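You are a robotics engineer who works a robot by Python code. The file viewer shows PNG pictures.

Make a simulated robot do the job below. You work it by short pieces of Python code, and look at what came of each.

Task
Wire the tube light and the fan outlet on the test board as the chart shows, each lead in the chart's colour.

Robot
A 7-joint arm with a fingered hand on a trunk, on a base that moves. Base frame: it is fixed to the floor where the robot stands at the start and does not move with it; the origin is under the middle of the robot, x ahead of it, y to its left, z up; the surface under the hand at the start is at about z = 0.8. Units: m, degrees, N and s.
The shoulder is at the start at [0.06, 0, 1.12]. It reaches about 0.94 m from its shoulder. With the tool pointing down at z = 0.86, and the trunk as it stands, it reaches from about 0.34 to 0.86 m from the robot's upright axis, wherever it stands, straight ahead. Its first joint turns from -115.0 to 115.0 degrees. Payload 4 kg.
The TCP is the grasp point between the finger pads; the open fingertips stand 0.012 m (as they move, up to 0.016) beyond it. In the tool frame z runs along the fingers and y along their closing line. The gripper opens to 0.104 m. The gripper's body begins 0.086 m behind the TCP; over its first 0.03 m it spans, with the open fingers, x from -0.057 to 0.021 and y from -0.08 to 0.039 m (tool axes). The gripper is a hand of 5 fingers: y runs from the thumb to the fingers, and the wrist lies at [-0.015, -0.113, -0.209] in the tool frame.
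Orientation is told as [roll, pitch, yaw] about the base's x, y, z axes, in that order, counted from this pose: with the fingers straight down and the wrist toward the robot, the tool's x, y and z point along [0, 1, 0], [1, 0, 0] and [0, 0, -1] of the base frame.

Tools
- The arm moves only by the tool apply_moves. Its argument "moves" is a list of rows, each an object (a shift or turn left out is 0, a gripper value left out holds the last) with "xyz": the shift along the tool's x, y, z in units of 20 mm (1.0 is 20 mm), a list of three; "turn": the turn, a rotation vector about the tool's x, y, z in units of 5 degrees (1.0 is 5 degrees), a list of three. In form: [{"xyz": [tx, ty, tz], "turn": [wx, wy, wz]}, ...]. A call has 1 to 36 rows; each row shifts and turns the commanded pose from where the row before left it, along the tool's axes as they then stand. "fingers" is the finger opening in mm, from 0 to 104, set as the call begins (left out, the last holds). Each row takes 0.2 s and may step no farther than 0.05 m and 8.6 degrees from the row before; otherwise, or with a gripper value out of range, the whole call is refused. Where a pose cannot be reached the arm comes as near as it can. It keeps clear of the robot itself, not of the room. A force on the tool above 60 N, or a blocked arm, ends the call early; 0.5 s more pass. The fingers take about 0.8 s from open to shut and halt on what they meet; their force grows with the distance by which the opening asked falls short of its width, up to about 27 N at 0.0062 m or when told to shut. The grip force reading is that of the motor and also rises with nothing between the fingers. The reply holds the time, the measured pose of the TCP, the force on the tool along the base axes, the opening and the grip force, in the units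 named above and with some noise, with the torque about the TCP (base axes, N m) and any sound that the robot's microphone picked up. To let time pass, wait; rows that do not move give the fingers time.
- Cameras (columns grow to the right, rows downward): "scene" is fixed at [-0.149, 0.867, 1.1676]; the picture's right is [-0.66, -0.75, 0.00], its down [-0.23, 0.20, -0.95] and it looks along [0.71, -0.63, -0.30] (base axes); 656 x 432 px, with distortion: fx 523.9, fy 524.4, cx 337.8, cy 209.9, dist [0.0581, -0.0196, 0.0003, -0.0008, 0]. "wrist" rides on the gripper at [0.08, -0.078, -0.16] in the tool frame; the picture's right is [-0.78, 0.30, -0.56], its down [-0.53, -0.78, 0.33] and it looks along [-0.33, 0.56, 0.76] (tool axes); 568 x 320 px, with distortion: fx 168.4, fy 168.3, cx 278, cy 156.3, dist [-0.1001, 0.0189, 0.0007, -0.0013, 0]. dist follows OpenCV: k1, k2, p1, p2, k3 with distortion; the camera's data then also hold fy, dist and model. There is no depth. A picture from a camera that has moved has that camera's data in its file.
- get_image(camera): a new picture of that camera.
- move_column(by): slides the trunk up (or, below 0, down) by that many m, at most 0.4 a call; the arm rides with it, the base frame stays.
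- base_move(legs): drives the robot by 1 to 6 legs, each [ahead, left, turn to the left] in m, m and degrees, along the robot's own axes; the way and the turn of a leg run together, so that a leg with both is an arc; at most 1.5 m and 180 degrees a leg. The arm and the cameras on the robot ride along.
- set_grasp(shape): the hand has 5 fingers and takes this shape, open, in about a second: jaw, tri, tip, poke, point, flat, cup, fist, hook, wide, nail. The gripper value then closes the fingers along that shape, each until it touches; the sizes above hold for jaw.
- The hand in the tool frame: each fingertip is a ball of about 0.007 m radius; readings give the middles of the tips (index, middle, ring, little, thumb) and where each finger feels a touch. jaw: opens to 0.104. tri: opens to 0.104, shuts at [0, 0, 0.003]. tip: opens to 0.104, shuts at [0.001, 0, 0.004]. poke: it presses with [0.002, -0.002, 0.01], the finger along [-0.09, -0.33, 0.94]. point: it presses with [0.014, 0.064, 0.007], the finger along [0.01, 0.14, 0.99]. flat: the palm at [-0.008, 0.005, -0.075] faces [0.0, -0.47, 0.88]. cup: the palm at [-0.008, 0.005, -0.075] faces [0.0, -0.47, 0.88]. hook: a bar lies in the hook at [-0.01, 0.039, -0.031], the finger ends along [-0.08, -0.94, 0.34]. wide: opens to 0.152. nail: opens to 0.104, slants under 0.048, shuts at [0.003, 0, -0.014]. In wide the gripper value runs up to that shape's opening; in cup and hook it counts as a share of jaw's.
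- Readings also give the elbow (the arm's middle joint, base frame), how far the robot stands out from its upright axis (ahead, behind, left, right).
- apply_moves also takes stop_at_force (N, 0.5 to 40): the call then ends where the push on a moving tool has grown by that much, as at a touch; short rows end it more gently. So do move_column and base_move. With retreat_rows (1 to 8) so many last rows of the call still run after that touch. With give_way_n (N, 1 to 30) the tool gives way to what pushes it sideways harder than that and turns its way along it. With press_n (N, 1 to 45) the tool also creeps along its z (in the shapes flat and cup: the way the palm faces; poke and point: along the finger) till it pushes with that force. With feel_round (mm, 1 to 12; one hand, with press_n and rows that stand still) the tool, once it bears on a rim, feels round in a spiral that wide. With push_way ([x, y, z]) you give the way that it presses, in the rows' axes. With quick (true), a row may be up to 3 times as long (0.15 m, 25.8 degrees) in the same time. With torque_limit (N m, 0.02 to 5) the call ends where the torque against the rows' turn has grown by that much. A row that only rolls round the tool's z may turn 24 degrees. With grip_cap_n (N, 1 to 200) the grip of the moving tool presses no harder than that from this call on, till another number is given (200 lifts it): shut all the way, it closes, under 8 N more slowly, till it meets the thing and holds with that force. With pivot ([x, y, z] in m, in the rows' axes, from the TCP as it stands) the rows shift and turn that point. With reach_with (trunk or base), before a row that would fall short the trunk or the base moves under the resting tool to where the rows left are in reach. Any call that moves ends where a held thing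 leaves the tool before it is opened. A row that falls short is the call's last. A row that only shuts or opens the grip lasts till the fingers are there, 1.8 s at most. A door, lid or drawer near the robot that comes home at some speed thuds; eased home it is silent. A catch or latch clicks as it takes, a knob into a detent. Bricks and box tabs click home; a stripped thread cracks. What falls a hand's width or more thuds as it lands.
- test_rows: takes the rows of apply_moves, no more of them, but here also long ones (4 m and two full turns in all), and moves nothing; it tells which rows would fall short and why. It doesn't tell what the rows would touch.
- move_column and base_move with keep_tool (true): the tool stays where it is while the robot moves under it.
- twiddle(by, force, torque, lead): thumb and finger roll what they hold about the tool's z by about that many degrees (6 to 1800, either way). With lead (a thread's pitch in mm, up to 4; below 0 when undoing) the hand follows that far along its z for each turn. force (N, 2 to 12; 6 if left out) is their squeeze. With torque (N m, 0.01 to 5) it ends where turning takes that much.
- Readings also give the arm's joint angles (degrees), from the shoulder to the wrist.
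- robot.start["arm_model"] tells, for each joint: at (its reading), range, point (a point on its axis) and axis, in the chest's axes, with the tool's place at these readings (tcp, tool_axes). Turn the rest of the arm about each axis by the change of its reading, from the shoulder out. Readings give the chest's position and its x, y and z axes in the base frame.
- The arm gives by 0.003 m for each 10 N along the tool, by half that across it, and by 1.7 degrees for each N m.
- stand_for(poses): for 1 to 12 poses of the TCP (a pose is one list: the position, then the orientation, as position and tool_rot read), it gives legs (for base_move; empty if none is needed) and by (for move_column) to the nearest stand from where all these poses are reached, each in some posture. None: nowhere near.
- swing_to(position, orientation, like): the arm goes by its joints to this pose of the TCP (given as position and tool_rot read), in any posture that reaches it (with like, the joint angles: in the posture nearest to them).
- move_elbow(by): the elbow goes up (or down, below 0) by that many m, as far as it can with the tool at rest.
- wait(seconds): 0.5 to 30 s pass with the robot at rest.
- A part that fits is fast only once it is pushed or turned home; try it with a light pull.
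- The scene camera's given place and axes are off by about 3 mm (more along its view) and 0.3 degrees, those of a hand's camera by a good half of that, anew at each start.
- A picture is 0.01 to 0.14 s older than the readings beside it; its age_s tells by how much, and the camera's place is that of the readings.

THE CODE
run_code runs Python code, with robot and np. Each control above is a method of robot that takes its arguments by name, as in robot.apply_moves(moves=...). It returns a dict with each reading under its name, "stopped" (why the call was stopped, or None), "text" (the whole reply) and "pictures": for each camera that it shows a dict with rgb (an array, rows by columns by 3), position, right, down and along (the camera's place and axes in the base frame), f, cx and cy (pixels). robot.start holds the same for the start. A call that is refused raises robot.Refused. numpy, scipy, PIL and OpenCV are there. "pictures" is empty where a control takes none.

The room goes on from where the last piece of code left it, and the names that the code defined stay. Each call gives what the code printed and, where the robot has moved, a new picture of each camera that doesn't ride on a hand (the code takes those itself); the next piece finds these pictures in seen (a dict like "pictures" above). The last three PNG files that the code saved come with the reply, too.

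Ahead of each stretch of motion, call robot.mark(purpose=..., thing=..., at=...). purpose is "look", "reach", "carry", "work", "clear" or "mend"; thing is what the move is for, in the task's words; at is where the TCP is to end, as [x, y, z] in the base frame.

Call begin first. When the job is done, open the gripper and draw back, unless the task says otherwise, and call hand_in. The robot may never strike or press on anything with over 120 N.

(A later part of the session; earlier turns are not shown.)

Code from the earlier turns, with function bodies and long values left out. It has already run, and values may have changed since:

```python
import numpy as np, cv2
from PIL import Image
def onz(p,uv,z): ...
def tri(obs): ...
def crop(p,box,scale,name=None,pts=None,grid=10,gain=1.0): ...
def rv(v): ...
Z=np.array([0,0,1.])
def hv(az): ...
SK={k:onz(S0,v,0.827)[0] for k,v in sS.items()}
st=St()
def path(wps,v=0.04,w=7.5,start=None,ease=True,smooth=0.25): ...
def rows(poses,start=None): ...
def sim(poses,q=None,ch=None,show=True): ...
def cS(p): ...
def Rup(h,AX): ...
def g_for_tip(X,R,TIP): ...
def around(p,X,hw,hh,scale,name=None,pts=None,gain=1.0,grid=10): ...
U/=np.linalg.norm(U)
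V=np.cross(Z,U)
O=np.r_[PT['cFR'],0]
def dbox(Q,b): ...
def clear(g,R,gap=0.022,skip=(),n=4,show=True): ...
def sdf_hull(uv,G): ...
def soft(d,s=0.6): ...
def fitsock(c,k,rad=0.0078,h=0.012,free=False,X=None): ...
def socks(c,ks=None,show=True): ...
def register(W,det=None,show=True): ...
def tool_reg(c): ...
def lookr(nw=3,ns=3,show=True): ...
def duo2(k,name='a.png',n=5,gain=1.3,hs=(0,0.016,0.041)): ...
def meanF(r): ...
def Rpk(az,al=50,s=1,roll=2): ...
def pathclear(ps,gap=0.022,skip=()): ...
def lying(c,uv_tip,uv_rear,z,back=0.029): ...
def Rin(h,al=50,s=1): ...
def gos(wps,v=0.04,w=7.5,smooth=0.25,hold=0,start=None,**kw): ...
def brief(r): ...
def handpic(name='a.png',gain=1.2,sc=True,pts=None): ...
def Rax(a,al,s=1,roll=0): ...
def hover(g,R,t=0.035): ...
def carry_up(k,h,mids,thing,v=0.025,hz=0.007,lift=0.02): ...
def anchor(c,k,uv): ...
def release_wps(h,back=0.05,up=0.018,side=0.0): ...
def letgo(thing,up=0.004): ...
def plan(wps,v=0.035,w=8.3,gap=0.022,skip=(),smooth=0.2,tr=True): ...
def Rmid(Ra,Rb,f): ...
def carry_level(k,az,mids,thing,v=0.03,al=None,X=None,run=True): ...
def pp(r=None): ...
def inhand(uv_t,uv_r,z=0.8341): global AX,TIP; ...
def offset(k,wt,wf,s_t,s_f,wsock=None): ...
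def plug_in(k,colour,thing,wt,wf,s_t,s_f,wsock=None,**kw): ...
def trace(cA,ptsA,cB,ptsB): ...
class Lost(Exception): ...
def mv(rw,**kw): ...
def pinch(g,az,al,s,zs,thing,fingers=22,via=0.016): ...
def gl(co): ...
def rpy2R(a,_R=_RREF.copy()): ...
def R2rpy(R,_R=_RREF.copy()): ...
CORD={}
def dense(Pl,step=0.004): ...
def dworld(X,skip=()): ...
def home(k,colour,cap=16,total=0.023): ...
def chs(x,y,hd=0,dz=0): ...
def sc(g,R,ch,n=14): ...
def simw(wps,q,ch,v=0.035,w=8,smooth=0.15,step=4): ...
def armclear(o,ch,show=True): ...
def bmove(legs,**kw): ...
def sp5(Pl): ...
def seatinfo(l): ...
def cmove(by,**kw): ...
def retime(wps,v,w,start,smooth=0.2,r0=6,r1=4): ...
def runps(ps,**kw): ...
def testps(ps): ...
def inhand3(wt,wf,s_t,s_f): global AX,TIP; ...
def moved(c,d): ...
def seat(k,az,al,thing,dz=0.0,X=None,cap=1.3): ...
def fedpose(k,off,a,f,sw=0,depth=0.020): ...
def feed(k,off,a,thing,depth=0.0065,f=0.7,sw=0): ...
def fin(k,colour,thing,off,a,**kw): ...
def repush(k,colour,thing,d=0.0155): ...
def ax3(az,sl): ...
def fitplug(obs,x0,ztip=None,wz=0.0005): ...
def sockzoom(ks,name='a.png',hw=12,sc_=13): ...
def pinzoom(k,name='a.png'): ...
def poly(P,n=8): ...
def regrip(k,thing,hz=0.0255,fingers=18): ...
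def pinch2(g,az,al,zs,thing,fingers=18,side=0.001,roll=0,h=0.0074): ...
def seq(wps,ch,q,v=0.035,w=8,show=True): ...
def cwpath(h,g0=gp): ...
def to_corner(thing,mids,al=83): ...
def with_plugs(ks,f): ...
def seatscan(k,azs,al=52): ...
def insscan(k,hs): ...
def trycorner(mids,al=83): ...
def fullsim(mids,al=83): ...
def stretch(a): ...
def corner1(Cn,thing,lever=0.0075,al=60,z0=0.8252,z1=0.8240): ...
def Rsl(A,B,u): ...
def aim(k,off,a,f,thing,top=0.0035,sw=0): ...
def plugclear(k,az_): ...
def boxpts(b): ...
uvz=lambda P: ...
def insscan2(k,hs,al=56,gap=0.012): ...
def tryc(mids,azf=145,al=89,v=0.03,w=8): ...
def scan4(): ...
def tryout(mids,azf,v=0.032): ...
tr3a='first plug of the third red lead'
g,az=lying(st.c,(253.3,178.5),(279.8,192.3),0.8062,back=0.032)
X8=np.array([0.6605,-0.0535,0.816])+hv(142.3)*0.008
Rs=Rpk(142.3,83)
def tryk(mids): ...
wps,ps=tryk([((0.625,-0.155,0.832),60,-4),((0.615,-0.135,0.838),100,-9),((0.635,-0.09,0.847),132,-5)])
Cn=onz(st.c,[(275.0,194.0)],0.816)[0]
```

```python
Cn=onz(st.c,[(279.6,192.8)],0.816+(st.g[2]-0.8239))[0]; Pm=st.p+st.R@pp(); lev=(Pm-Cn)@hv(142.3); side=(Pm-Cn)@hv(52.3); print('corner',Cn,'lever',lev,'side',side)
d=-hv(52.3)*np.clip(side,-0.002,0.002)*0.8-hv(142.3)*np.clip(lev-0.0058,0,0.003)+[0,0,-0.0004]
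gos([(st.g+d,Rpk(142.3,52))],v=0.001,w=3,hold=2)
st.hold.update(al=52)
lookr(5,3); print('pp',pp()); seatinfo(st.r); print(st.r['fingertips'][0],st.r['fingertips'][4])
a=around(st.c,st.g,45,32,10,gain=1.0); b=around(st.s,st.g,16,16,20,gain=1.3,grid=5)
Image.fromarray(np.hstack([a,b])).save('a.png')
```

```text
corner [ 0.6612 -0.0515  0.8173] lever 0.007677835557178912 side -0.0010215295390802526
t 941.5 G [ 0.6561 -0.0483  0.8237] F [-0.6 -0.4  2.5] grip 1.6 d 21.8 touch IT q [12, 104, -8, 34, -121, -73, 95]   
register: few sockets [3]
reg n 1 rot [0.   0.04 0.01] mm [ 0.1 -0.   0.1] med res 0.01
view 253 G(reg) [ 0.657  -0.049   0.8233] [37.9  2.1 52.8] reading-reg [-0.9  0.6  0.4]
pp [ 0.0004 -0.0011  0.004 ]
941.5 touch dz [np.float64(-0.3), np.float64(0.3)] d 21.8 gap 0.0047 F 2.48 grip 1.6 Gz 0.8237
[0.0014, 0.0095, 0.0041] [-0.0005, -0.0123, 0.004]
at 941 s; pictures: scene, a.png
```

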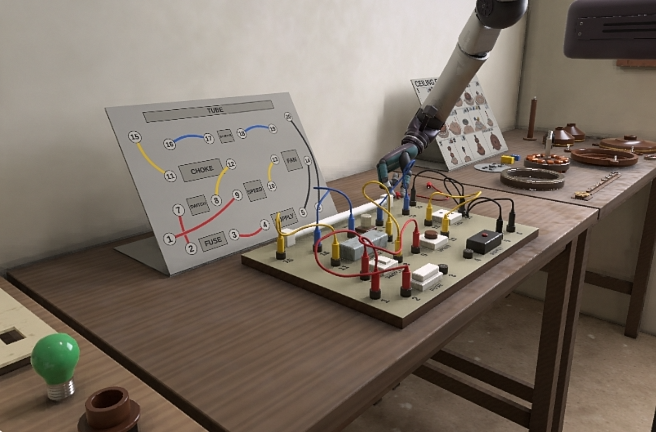

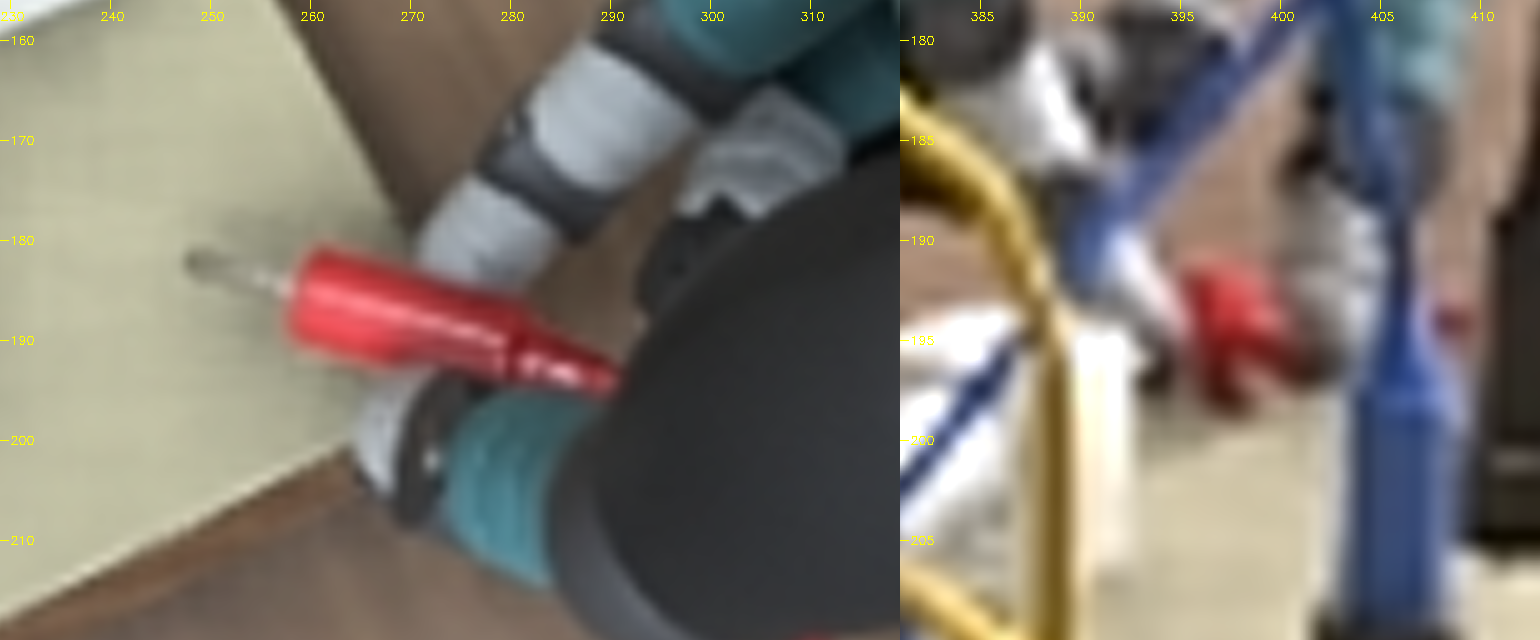

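```python
mv([{'xyz':[0,0,0]}]*3,fingers=0,grip_cap_n=6.5); seatinfo(st.r)
lookr(5,2); Image.fromarray(around(st.c,st.g,36,20,14,gain=1.0,grid=5)).save('b.png'); cin=(st.c,st.p.copy(),st.R.copy())
r=st.r; d=r['fingertips'][0][1]-r['fingertips'][4][1]; dzs=[abs((st.R@(np.array(r['touch'][i])-np.array(r['fingertips'][i])))[2]) for i in (0,4)]
wps=[(st.g+[0,0,0.03],st.R),(np.array([0.645,-0.11,0.96]),Rpk(146,56)),(np.array([0.63,-0.16,1.09]),Rpk(152,62)),(np.array([0.62,-0.15,1.20]),Rpk(155,66)),(np.array([0.62,-0.10,1.335]),Rpk(157,68))]
ps=retime(wps,0.026,4,(st.g,st.R),r0=10,r1=6); o=sim(ps); ok=testps(ps)
if ok and 0.019<d<0.025 and max(dzs)<0.0018:
    robot.mark(purpose='carry',thing=tr3a+' to socket 3',at=[0.62,-0.10,1.335])
    runps(ps); seatinfo(st.r); lookr(3,2); handpic(sc=False)
```

```text
t 942.5 G [ 0.6562 -0.0482  0.824 ] F [ 0.2 -0.3  1.1] grip 6.2 d 20.8 touch IT q [12, 104, -8, 34, -121, -73, 95]   
942.5 touch dz [np.float64(-0.4), np.float64(-1.5)] d 20.8 gap 0.0033 F 1.14 grip 6.2 Gz 0.824
register: few sockets [3]
reg n 1 rot [-0.    0.03  0.01] mm [ 0.1 -0.   0.1] med res 0.01
view 254 G(reg) [ 0.657  -0.0489  0.8236] [37.9  2.  52.7] reading-reg [-0.8  0.7  0.4]
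sim n 30 end [   3.   37.  -24.   70. -131.  -98.   93.    0.] min [   2.   37.  -30.   34. -131.  -98.   77.    0.] max [  12.  104.   -9.   73. -114.  -74.   94.    0.]
every row is in reach
t 949.0 G [ 0.6203 -0.1     1.3345] F [-0.4  0.3 -0.6] grip 6.7 d 21.8 touch IT q [9, 36, -15, 69, -136, -96, 95]   
949.0 touch dz [np.float64(1.7), np.float64(-0.6)] d 21.8 gap 0.0044 F -0.6 grip 6.7 Gz 1.3345
register: few sockets [4]
reg n 1 rot [-0.01  0.01 -0.  ] mm [0. 0. 0.] med res 0.01
view 255 G(reg) [ 0.6215 -0.1011  1.3353] [22.3  2.  66.8] reading-reg [-1.3  1.1 -0.8]
at 950 s; pictures: scene, b.png, a.png
```

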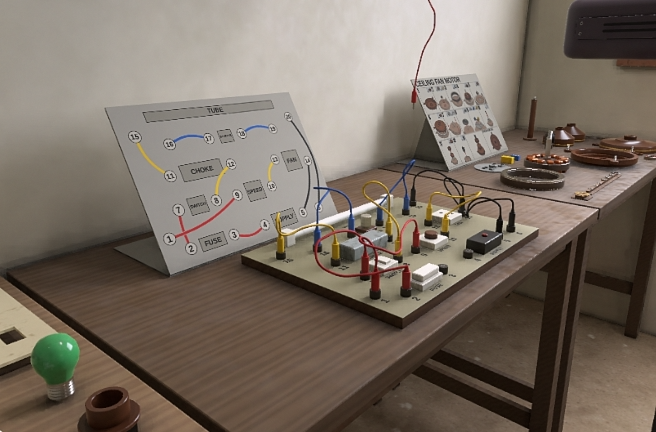

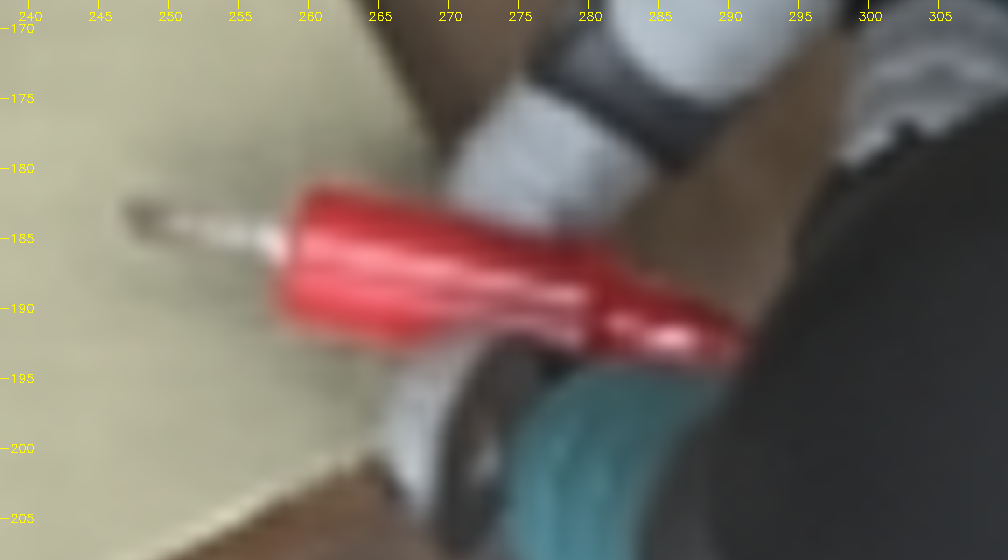

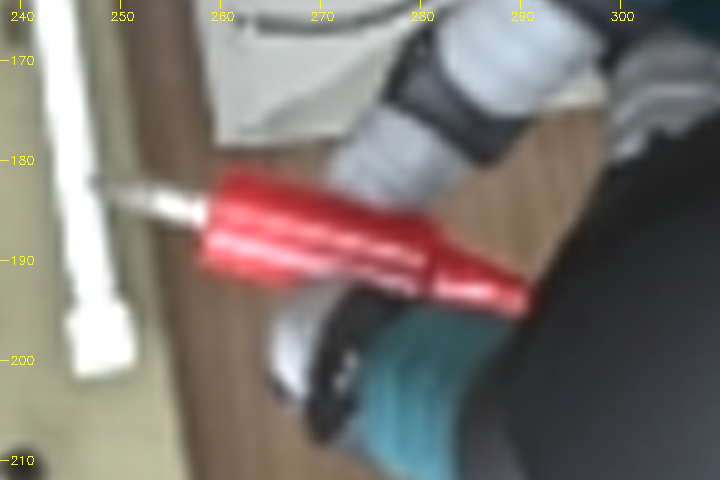

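```python
c_,p_,R_=cin; P=onz(c_,[(247,183),(281,189.6)],0.822); Pt=(P-p_)@R_; AX=(Pt[0]-Pt[1])/np.linalg.norm(Pt[0]-Pt[1]); TIP=(Pt[0]+Pt[1])/2+AX*0.0205; print(TIP,AX,np.linalg.norm(Pt[0]-Pt[1]))
robot.mark(purpose='carry',thing=tr3a+' to socket 3',at=[0.473,0.245,1.335])
r=bmove([[-0.150,0.352,0]]); seatinfo(r)
lookr(3,2); handpic(sc=False)
Image.fromarray(np.clip(st.c['rgb'],0,255).astype(np.uint8)).resize((1136,640)).save('c.png')
sv2=cS(st.views[245]['S']); c=st.views[242]['c']
print('X2 landing', onz(st.s,[(219,388)],0.811))
```

```text
[ 0.0258 -0.0013  0.0255] [ 0.7851 -0.0736  0.615 ] 0.041670316629617205
t 953.1 G [0.4723 0.2531 1.3357] F [-0.4  0.9  0.5] grip 6.9 d 21.8 touch IT q [8, 36, -15, 69, -136, -96, 95]   
[-0.0581, 0.2796, -0.3] [-0.057, 0.283, 1.3316] None
953.1 touch dz [np.float64(0.9), np.float64(-0.1)] d 21.8 gap 0.0044 F 0.5 grip 6.9 Gz 1.3357
register: few sockets [3]
reg n 1 rot [-0.06  0.01 -0.03] mm [ 0.1  0.2 -0.1] med res 0.04
view 256 G(reg) [0.4728 0.2535 1.3349] [22.2  2.1 66.7] reading-reg [-0.6 -0.5  0.9]
X2 landing [[0.2973 0.6344 0.811 ]]
at 955 s; pictures: scene, a.png, c.png
```

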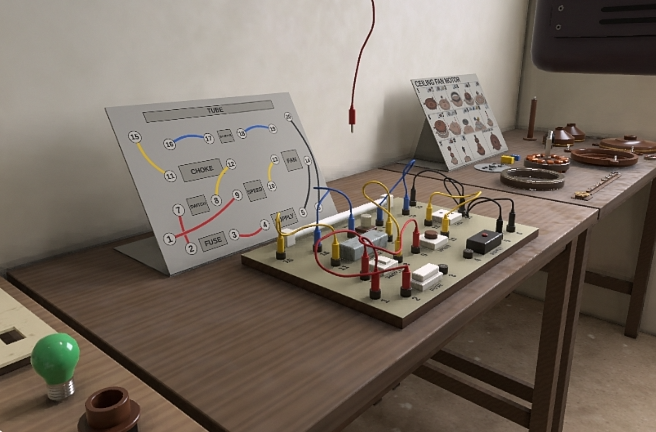

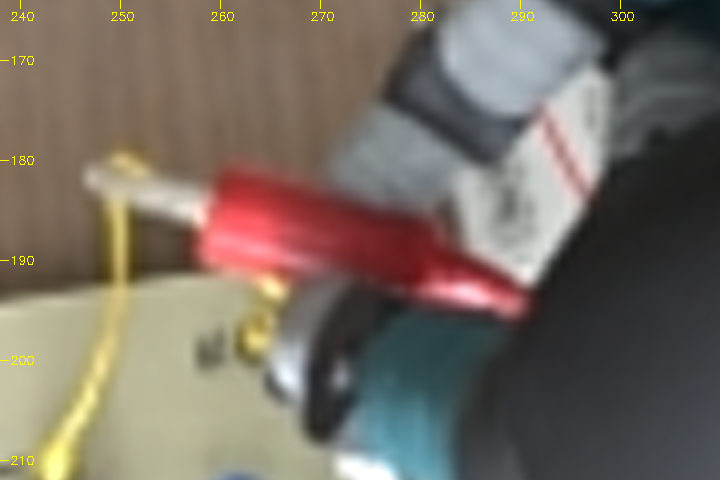

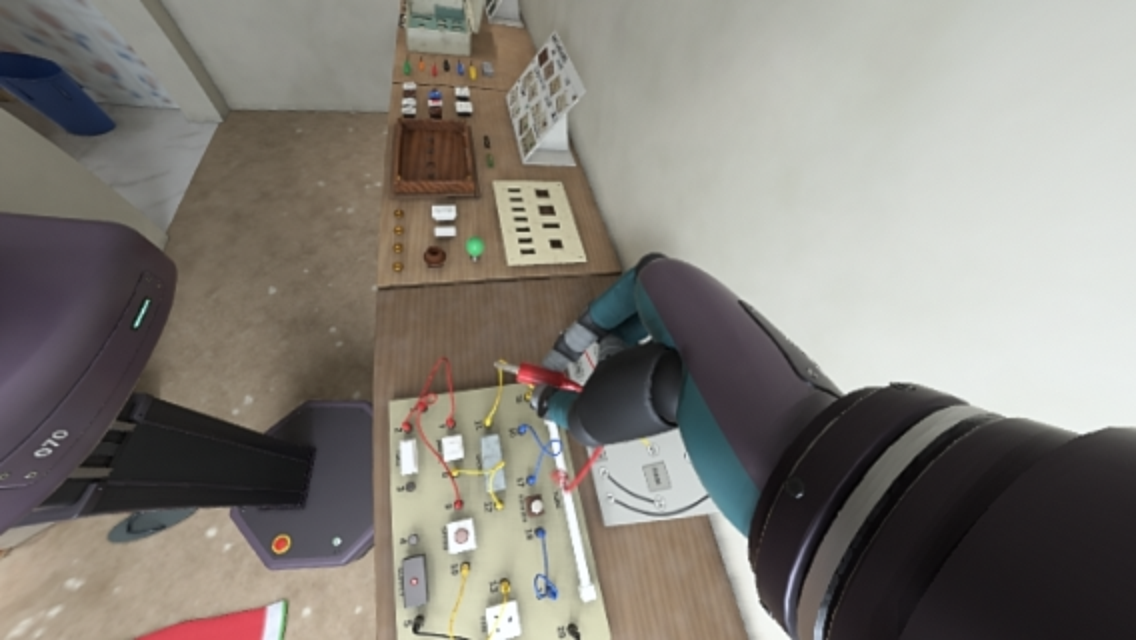

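```python
lookr(4,4,show=False)
Image.fromarray(np.hstack([crop(st.c,(190,165,310,265),7,None,gain=1.1,grid=10),crop(st.s,(320,60,390,160),7,None,gain=1.1,grid=10)])).save('a.png')
Image.fromarray(crop(st.s,(300,210,430,310),8,None,gain=1.2,grid=10)).save('b.png')
```

```text
at 955 s; pictures: a.png, b.png
```

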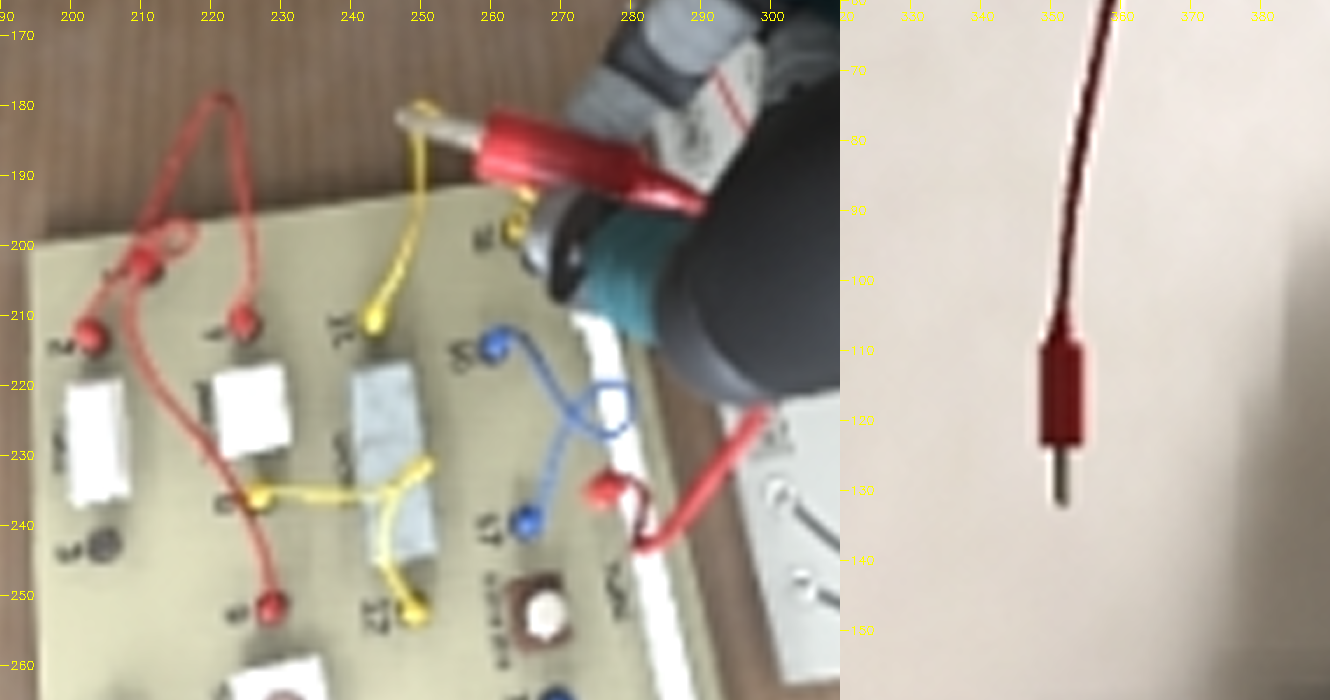

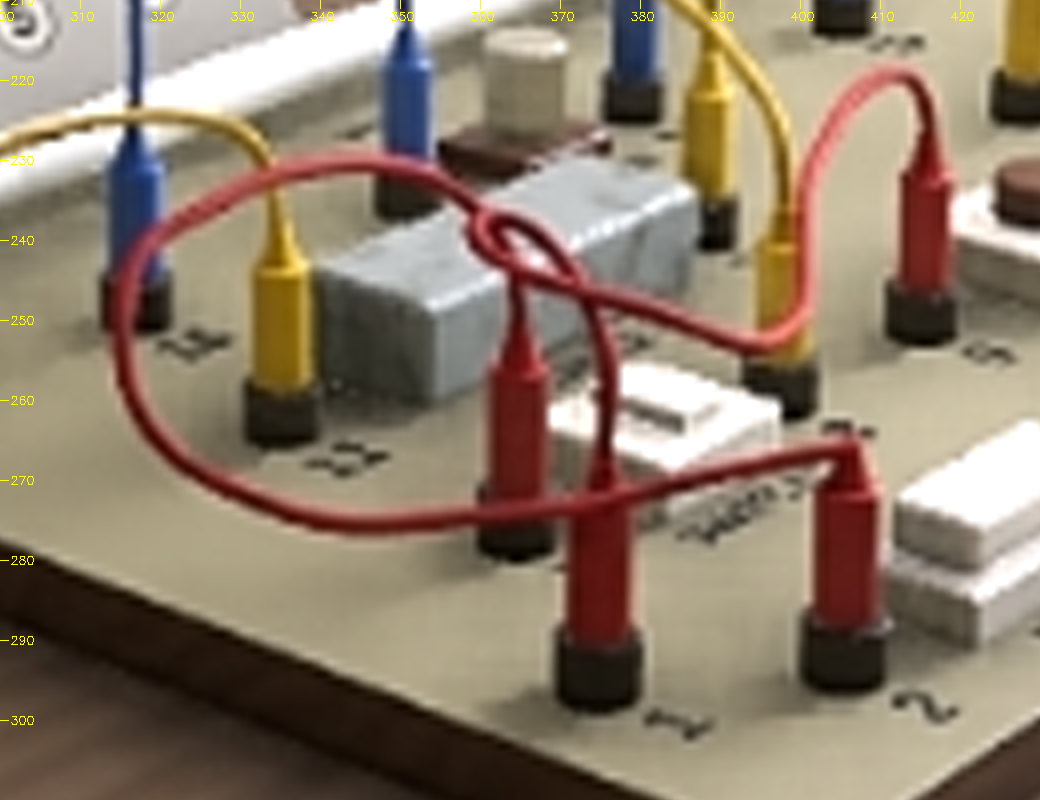

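```python
Hb,e=tri([(st.c,(276.5,235)),(st.s,(351.5,116))]); print('hanging body',Hb,e,'tip rel',Hb-[0,0,0.0285]-st.g)
Y1=trace(st.c,[(225.5,207),(225.5,200),(224.5,191),(223.5,183)],st.s,[(364.5,250),(363,241),(358,234),(348,230),(335,232),(322,237),(316,244)])
Y2=trace(st.c,[(219,180.5),(216,186),(212,195),(207,204),(203,211)],st.s,[(315.5,250),(317,260),(324,269),(338,275),(360,274),(380,271),(405,266)])
print(Y1.round(3)); print(Y2.round(3))
CORD['r72']=poly(np.vstack([[SK[7]+[0,0,0.035]],Y1[:,:3],Y2[:,:3],[SK[2]+[0,0,0.035]]]))
print(uvz(CORD['r72'][::8]))
rel=Hb-[0,0,0.0285]-st.g
def hangat(tip,az,R=None):
    return np.array(tip)-rv(Z*np.radians(az-157))@rel
tipL=np.r_[(O+U*0.032+V*0.615)[:2],0.7993]; print('landing',tipL)
Ra=Rpk(205,68); gl=hangat(tipL,205); print(gl)
h=225; Ri=Rup(h,AX); gi=g_for_tip(SK[3]+[0,0,0.007],Ri,TIP)
w1=[(np.array([0.36,0.42,1.31]),Rpk(178,68)),(gl+[0.012,-0.006,0.085],Rpk(203,68)),(gl+[0,0,0.012],Ra)]
ps1=retime(w1,0.022,3,(st.g,st.R),r0=5,r1=8); o=sim(ps1); testps(ps1)
w2=[(gl+[0.001,-0.005,-0.015],Ra),(np.array([0.255,0.44,1.03]),Rmid(Ra,Ri,0.1)),(np.array([0.28,0.34,0.965]),Rmid(Ra,Ri,0.4)),(gi+[-0.006,0.022,0.035],Rmid(Ra,Ri,0.92)),(gi+[0,0,0.012],Ri),(gi,Ri)]
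ps2=retime(w2,0.013,5,ps1[-1],smooth=0.1,r0=3,r1=5); o2=sim(ps2,q=o[-1,:7]); print(np.round(o2[:,5]),np.abs(np.diff(o2[:,:7],axis=0)).max()); pathclear(ps2,0.012,skip=('s3',))
allp=ps1+ps2; print(len(allp),robot.test_rows(moves=rows(allp[1::2],start=(st.g,st.R)))['text'].split('\n')[0])
```

```text
hanging body [0.5328 0.2192 1.0448] [array([ 0.02, -0.03]), array([0.06, 0.01])] tip rel [ 0.06   -0.0343 -0.3185]
[[0.388 0.334 0.884 0.   ]
 [0.388 0.356 0.9   0.   ]
 [0.384 0.387 0.907 0.   ]
 [0.378 0.417 0.909 0.   ]]
[[0.358 0.439 0.878 0.   ]
 [0.347 0.421 0.863 0.   ]
 [0.334 0.387 0.858 0.   ]
 [0.318 0.353 0.858 0.   ]
 [0.307 0.327 0.86  0.   ]]
[[0.115  0.415 ]
 [0.1208 0.4188]
 [0.1235 0.44  ]
 [0.1231 0.4714]
 [0.1219 0.5017]
 [0.1046 0.526 ]
 [0.0909 0.5103]
 [0.0736 0.478 ]
 [0.0542 0.4458]
 [0.0396 0.4218]]
landing [0.2747 0.5175 0.7993]
[0.2091 0.4959 1.1178]
sim n 29 end [ -52.   37.  -32.  116. -124.  -72.   56.    0.] min [ -52.   23.  -32.   70. -135.  -96.   56.    0.] max [   7.   37.  -16.  116. -124.  -72.   95.    0.]
every row is in reach
sim n 36 end [  23.   90.  -21.   86. -112.  -84.  -67.    0.] min [ -52.   38.  -33.   86. -123.  -85.  -67.    0.] max [  23.   90.  -21.  116. -103.  -67.   55.    0.]
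[-72. -72. -72. -71. -71. -71. -70. -70. -70. -70. -69. -69. -68. -68. -67. -67. -67. -67. -67. -68. -68. -69. -70. -72. -73. -75. -77. -78. -80. -82. -83.
 -84. -85. -85. -84. -84.] 6.439818872602725
path clearance [(27.2, 'tips', 'fusetop', 35), (28.2, 'tips', 'fusetop', 34), (31.2, 'tips', 'fusetop', 33)]
65 every row is in reach
at 955 s; pictures: scene
```

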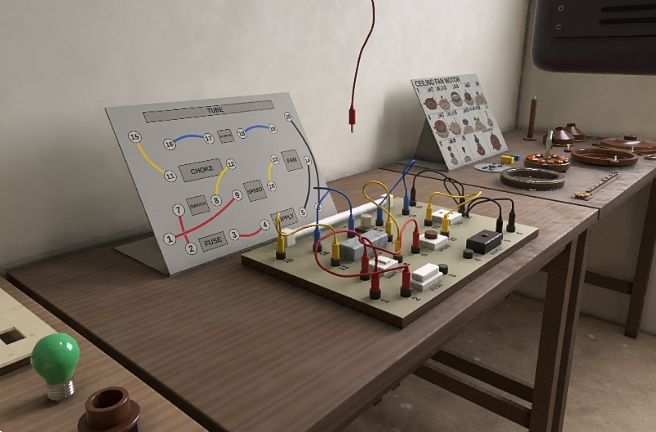

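```python
tipL=np.r_[(O+U*0.028+V*0.62)[:2],0.7993]; Ra=Rpk(212,68); gl=hangat(tipL,212); print(gl)
w1=[(np.array([0.36,0.42,1.31]),Rpk(180,68)),(gl+[0.012,-0.006,0.085],Rpk(210,68)),(gl+[0,0,0.014],Ra)]
ps1=retime(w1,0.022,3,(st.g,st.R),r0=5,r1=8); o=sim(ps1)
if testps(ps1):
    robot.mark(purpose='carry',thing=tr3a+' to socket 3',at=[float(x) for x in gi])
    runps(ps1); seatinfo(st.r); lookr(3,3)
    Image.fromarray(np.clip(st.c['rgb'],0,255).astype(np.uint8)).resize((1136,640)).save('c.png')
```

```text
[0.2077 0.4925 1.1178]
sim n 30 end [ -56.   39.  -36.  114. -126.  -76.   52.    0.] min [ -56.   24.  -36.   70. -136.  -96.   52.    0.] max [   7.   39.  -16.  114. -126.  -76.   95.    0.]
every row is in reach
t 961.6 G [0.2073 0.492  1.134 ] F [-0.7 -0.6 -0.3] grip 6.6 d 21.8 touch IT q [-23, 33, 4, 114, -144, -62, 67]   
961.6 touch dz [np.float64(1.1), np.float64(1.0)] d 21.8 gap 0.0044 F -0.3 grip 6.6 Gz 1.134
register: few sockets []
view 258 G(reg) [0.2086 0.4929 1.1319] [ 22.2   2.  122.1] reading-reg [-1.4 -0.8  2.1]
at 964 s; pictures: scene, c.png
```

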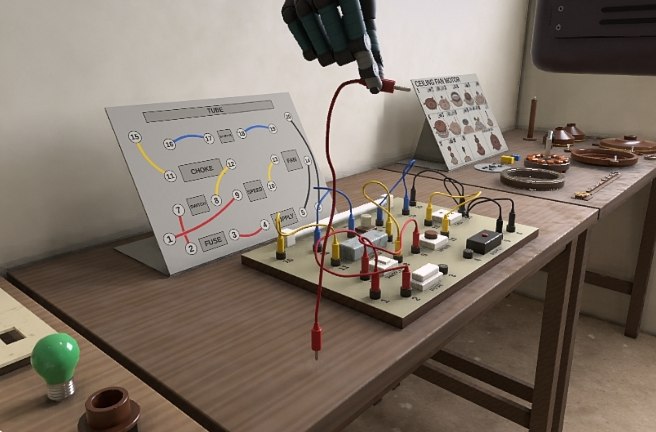

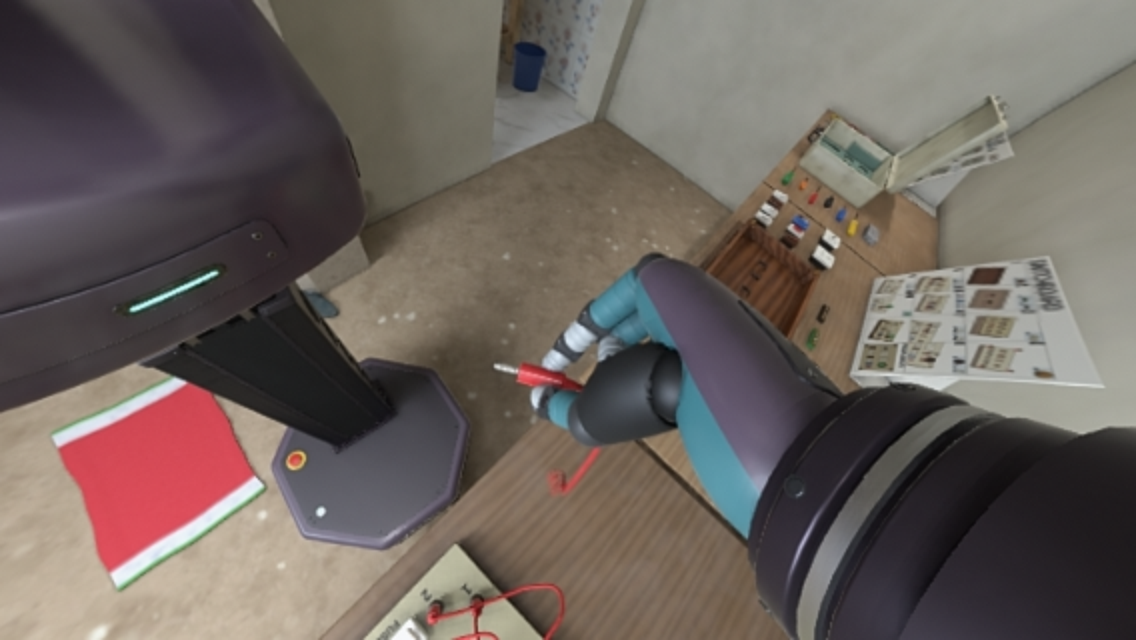

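```python
h=225; Ri=Rup(h,AX); gi=g_for_tip(SK[3]+[0,0,0.007],Ri,TIP)
w2=[(gl+[0.001,-0.004,-0.015],Ra),(np.array([0.222,0.445,1.025]),Rmid(Ra,Ri,0.12)),(np.array([0.245,0.35,0.955]),Rmid(Ra,Ri,0.45)),(gi+[-0.02,0.025,0.03],Rmid(Ra,Ri,0.92)),(gi+[0,0,0.012],Ri),(gi,Ri)]
ps2=retime(w2,0.014,5,(st.g,st.R),smooth=0.1,r0=3,r1=5); o2=sim(ps2); print(np.round(o2[:,5]),np.abs(np.diff(o2[:,:7],axis=0)).max()); pathclear(ps2,0.012,skip=('s3',))
if testps(ps2):
    runps(ps2); seatinfo(st.r); duo2(3,hs=(0,.007,.023,.048)); pinzoom(3,'b.png')
    Image.fromarray(crop(st.s,(280,200,480,370),6,None,gain=1.2,grid=10)).save('c.png')
```

```text
sim n 34 end [  26.   89.  -17.   86. -116.  -81.  -65.    0.] min [ -34.   34.  -17.   86. -142.  -81.  -65.    0.] max [  27.   89.   -1.  122. -109.  -52.   65.    0.]
[-64. -64. -63. -63. -61. -60. -59. -58. -57. -56. -55. -54. -53. -52. -52. -52. -52. -53. -53. -55. -57. -59. -61. -64. -66. -69. -72. -75. -77. -79. -81.
 -81. -81. -81.] 6.587837119429516
path clearance [(27.2, 'tips', 'fusetop', 33), (28.1, 'tips', 'fusetop', 32), (31.2, 'tips', 'fusetop', 31)]
every row is in reach
t 971.4 G [0.3129 0.2182 0.869 ] F [ 0.1 -0.1  0.3] grip 5.9 d 21.8 touch IT q [48, 87, 7, 86, -143, -64, -51]   
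971.4 touch dz [np.float64(-0.0), np.float64(-1.1)] d 21.8 gap 0.0044 F 0.3 grip 5.9 Gz 0.869
reg n 2 rot [-0.01 -0.02  0.03] mm [-0.7 -0.1 -0.3] med res 0.17
view 259 G(reg) [0.3139 0.218  0.8675] [-51.9  -4.3 134.8] reading-reg [-0.9  0.2  1.5]
at 972 s; pictures: scene, a.png, b.png, c.png
```

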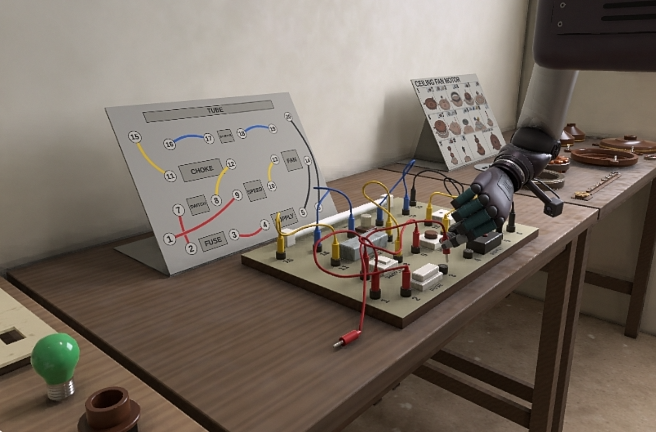

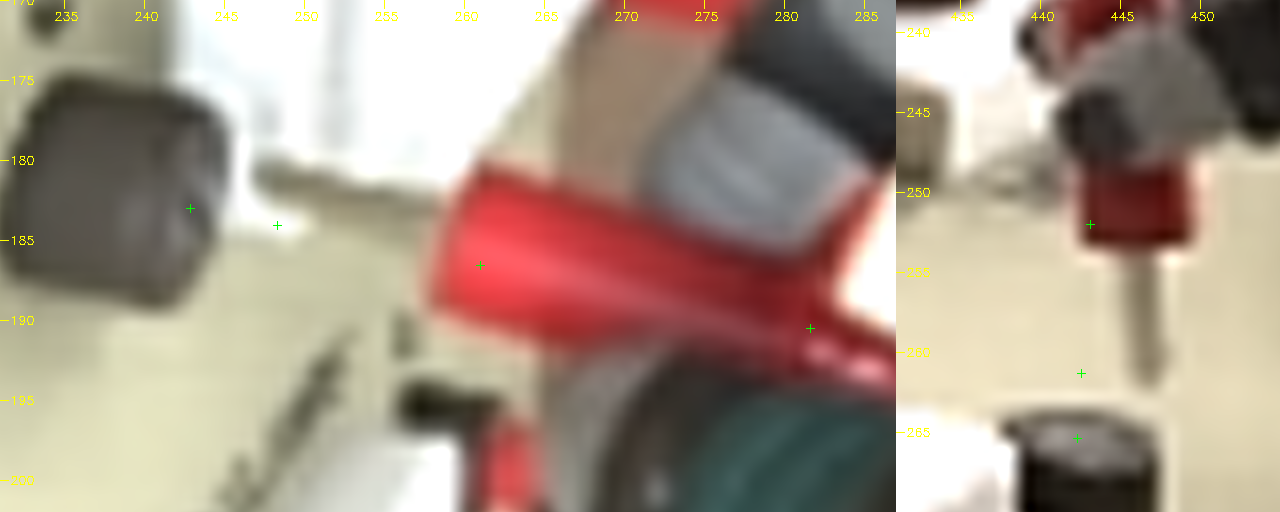

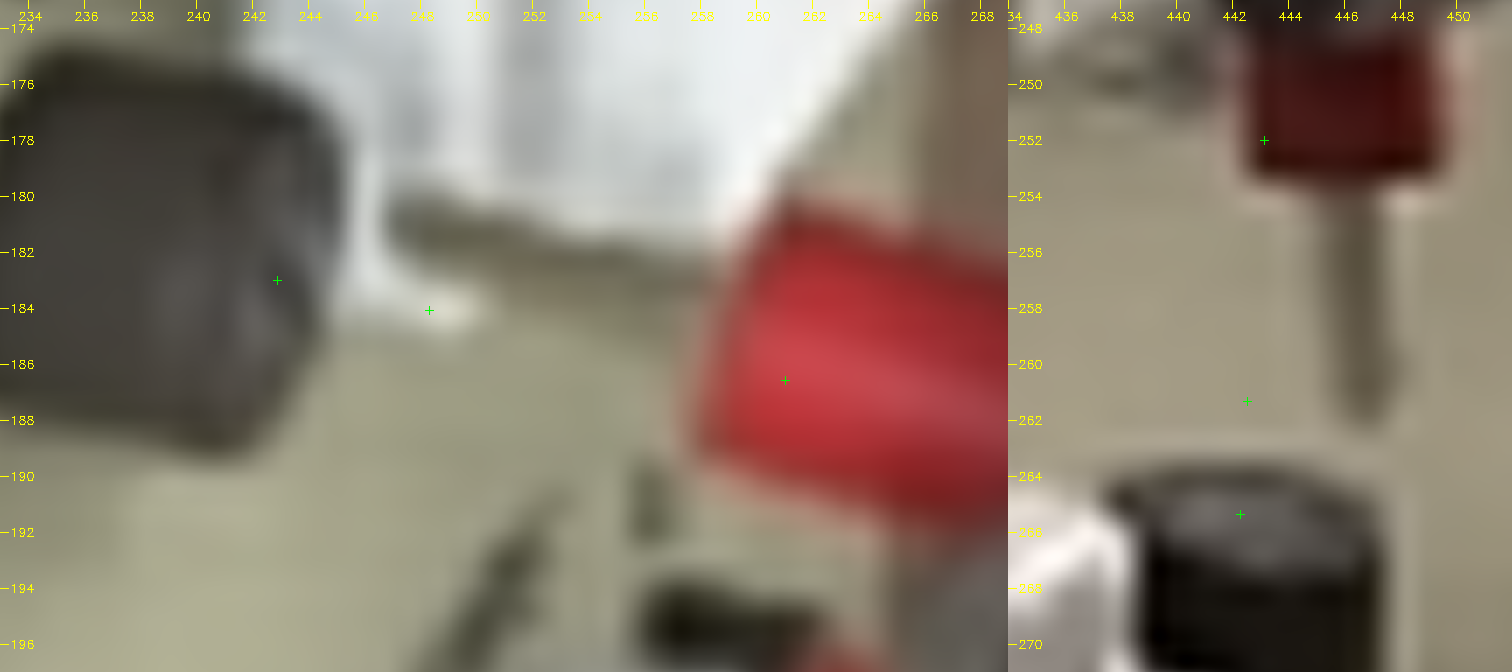

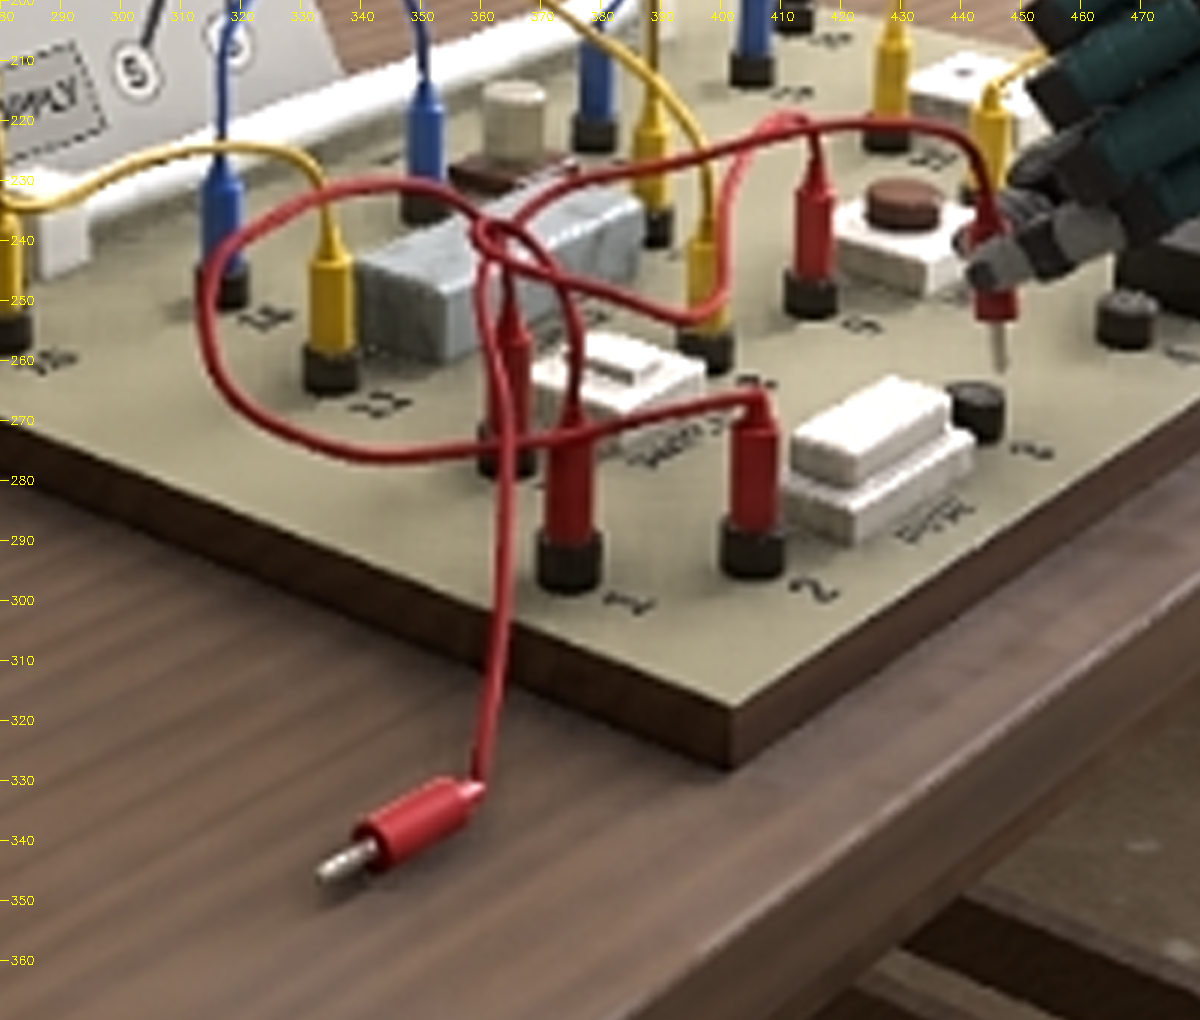

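```python
gz,azz=lying(st.s,(333,345.5),(356,332.8),0.8055,back=0.032); print(uvz(gz[None]))
off,a=offset(3,(246.8,181.0),(259.2,184.8),(446.7,262.3),(445.9,252.3))
for f in (0.4,0.7):
    g2,R2=fedpose(3,off,a,f); print(f,np.round(R2rpy(R2),1)); clear(g2,R2,0.012,skip=('s3',))
```

```text
az 93.5 len 42.5 pinch [0.2859 0.4495 0.8055]
[[0.0344 0.5461]]
socket residual [-0.1  -0.05]
tip mm [-5.  -4.   6.1] [array([-0.16, -0.17]), array([-0.08, -0.15])] lean [7.8 1. ] len 16.1
0.4 [-54.4  -2.4 134.9]
[(8.9, 'tips', 'fusetop'), (11.3, 'tips', 'fuse'), (13.1, 'index', 'fusetop'), (17.0, 'index', 'fuse')]
0.7 [-56.2  -0.9 135. ]
[(8.8, 'tips', 'fusetop'), (11.1, 'tips', 'fuse'), (13.6, 'index', 'fusetop'), (16.7, 'index', 'fuse')]
at 972 s; pictures: none, as the robot has not moved
```

```python
aim(3,off,a,0.7,tr3a)
```

```text
t 972.6 G [0.3159 0.2225 0.8677] F [-0.2  0.1 -1. ] grip 6.6 d 21.7 touch IT q [50, 89, 8, 87, -143, -63, -58]   
reg n 2 rot [-0.01 -0.01  0.02] mm [-0.4  0.  -0.4] med res 0.18
view 260 G(reg) [0.3148 0.2224 0.8648] [-56.5  -0.8 135. ] reading-reg [1.1 0.1 2.9]
at 973 s; pictures: scene, a.png, b.png
```

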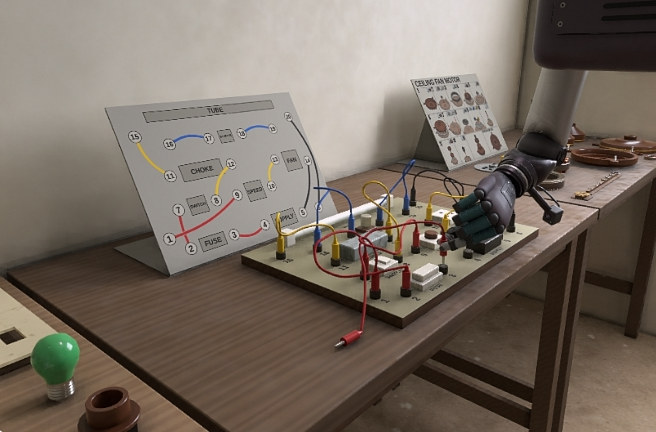

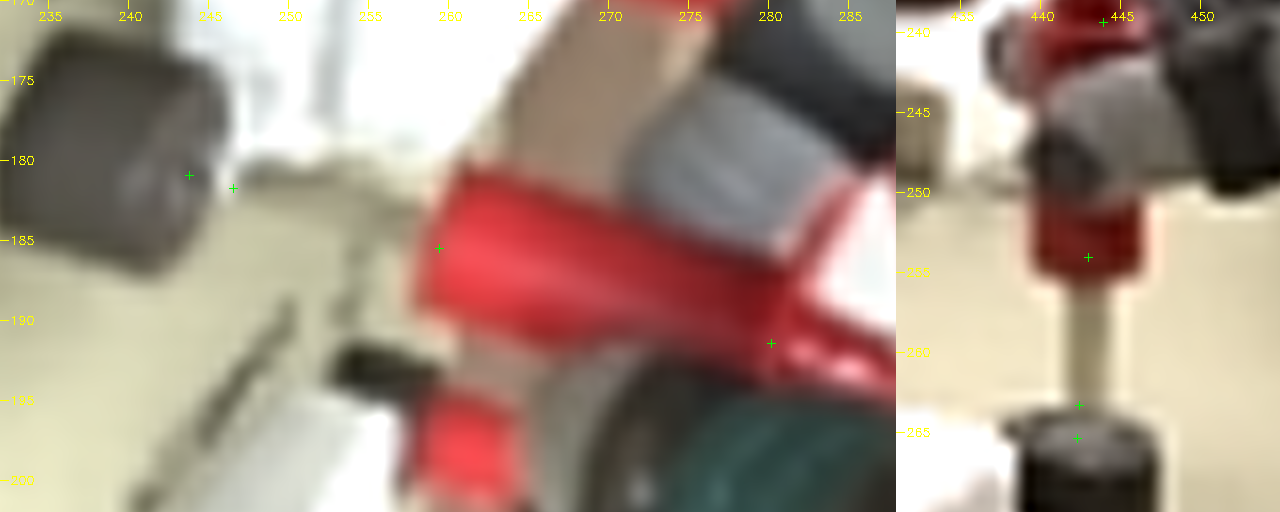

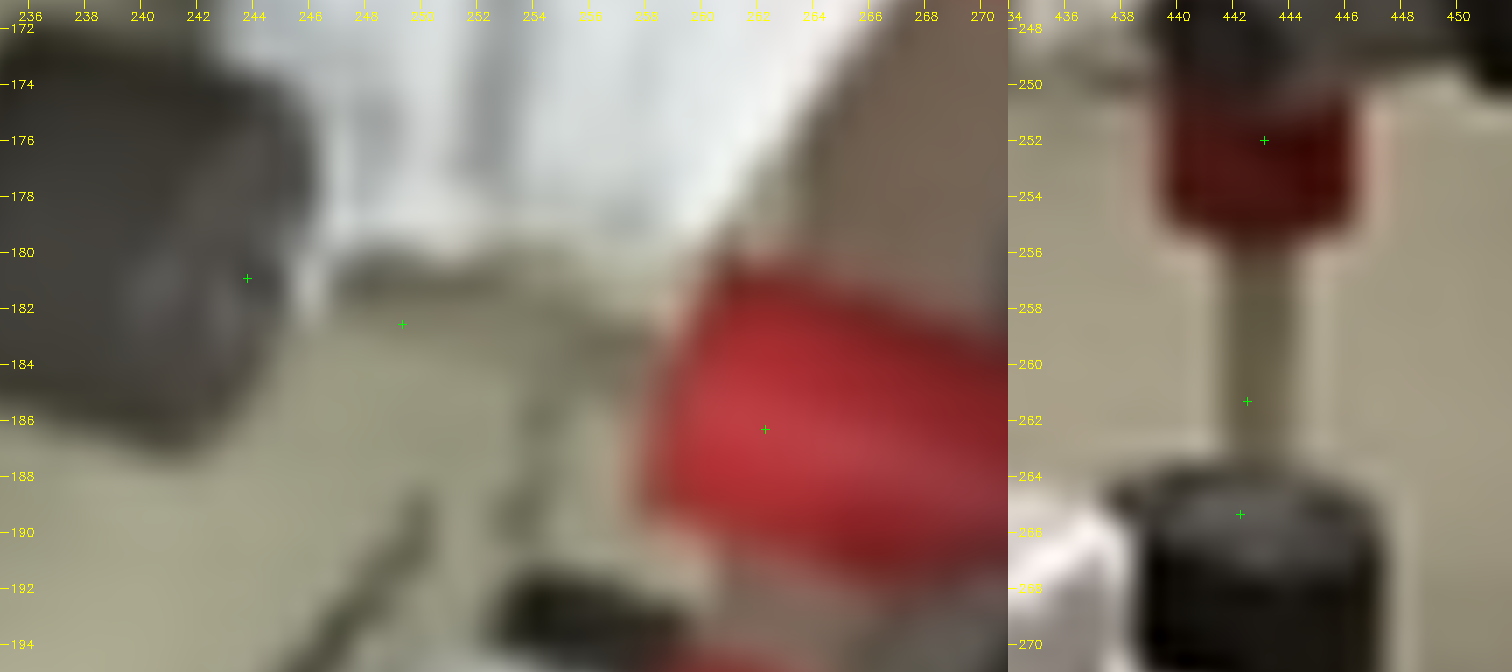

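```python
off,a=offset(3,(246.8,181.2),(259.3,184.9),(442.7,263.9),(442.9,254.2))
g2,R2=fedpose(3,off,a,0,depth=0.023); p_=path([(g2,R2)],v=0.005,w=4,start=(st.g,st.R)); sim(p_)
if testps(p_) and np.hypot(*off[:2])<0.003:
    fin(3,'red',tr3a,off,a,f=0)
```

```text
socket residual [-0.14  0.01]
tip mm [-0.8  0.6  3.3] [array([-0.21, -0.25]), array([-0.1 , -0.22])] lean [1.6 0.3] len 16.0
sim n 7 end [  38.   93.   -5.   82. -126.  -71.  -67.    0.] min [  38.   89.   -5.   82. -139.  -71.  -67.    0.] max [  47.   93.    5.   86. -126.  -64.  -60.    0.]
every row is in reach
t 975.0 G [0.3143 0.2227 0.8571] F [-0.5 -0.1  2.3] grip 6.5 d 22.5 touch IT q [50, 90, 8, 85, -143, -63, -58]   
t 975.7 G [0.3143 0.2227 0.8569] F [-0.5  0.6  2.5] grip 16.2 d 18.3 touch IT q [50, 90, 8, 85, -143, -63, -58]   
t 977.7 G [0.3145 0.2218 0.845 ] F [-1.  -1.4 11.7] grip 15.9 d 18.5 touch IT q [50, 92, 8, 83, -143, -64, -58] heard: snap  
register: few sockets [4]
reg n 1 rot [ 0.04 -0.02  0.02] mm [-0.5 -1.5  0.2] med res 0.18
view 261 G(reg) [0.3145 0.2215 0.8419] [-56.7  -1.  135. ] reading-reg [-0.   0.3  3. ]
{19: 'blue', 18: 'blue', 13: 'yellow', 10: 'yellow', 14: 'black', 5: 'black', 6: 'black', 16: 'blue', 17: 'blue', 8: 'yellow', 12: 'yellow', 15: 'yellow', 11: 'yellow', 20: 'black', 7: 'red', 1: 'red', 9: 'red', 2: 'red', 3: 'red'}
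at 978 s; pictures: scene, a.png
```

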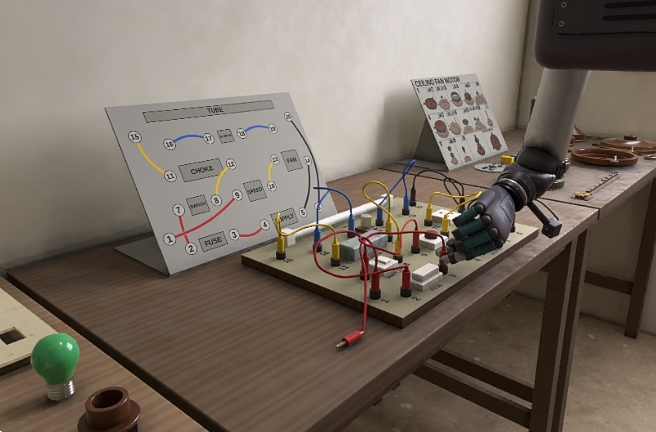

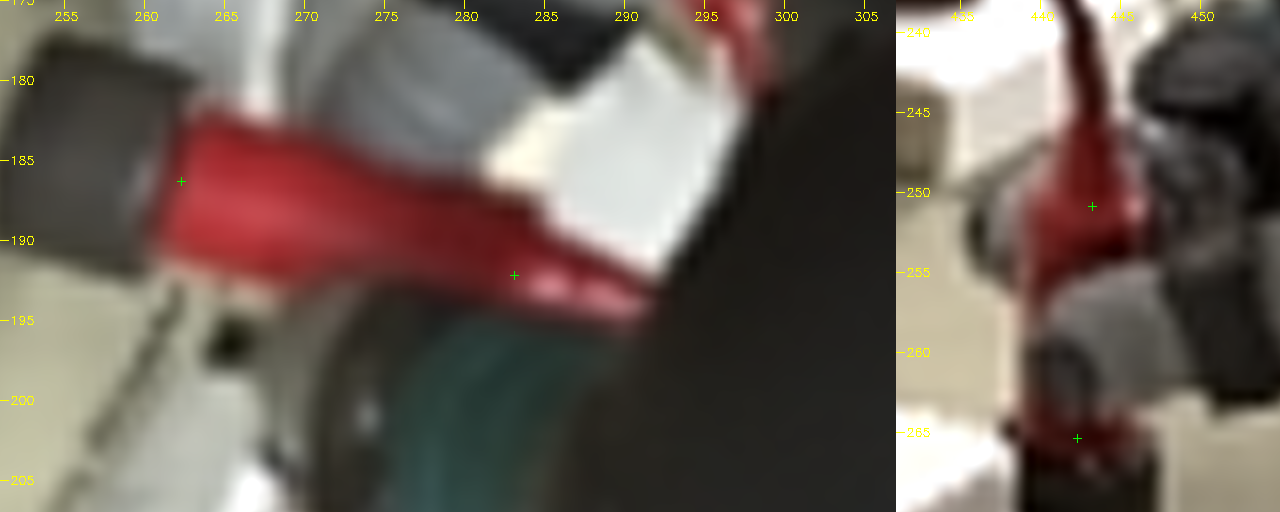

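```python
lookr(5,5)
Image.fromarray(crop(st.c,(200,110,360,240),7,None,gain=1.1,grid=10)).save('a.png')
Image.fromarray(crop(st.s,(310,205,460,360),7,None,gain=1.2,grid=10)).save('b.png')
```

```text
register: few sockets [4]
reg n 1 rot [ 0.04 -0.02  0.02] mm [-0.5 -1.5  0.2] med res 0.18
view 262 G(reg) [0.3145 0.2215 0.8419] [-56.7  -1.  135. ] reading-reg [-0.   0.3  3. ]
at 978 s; pictures: a.png, b.png
```

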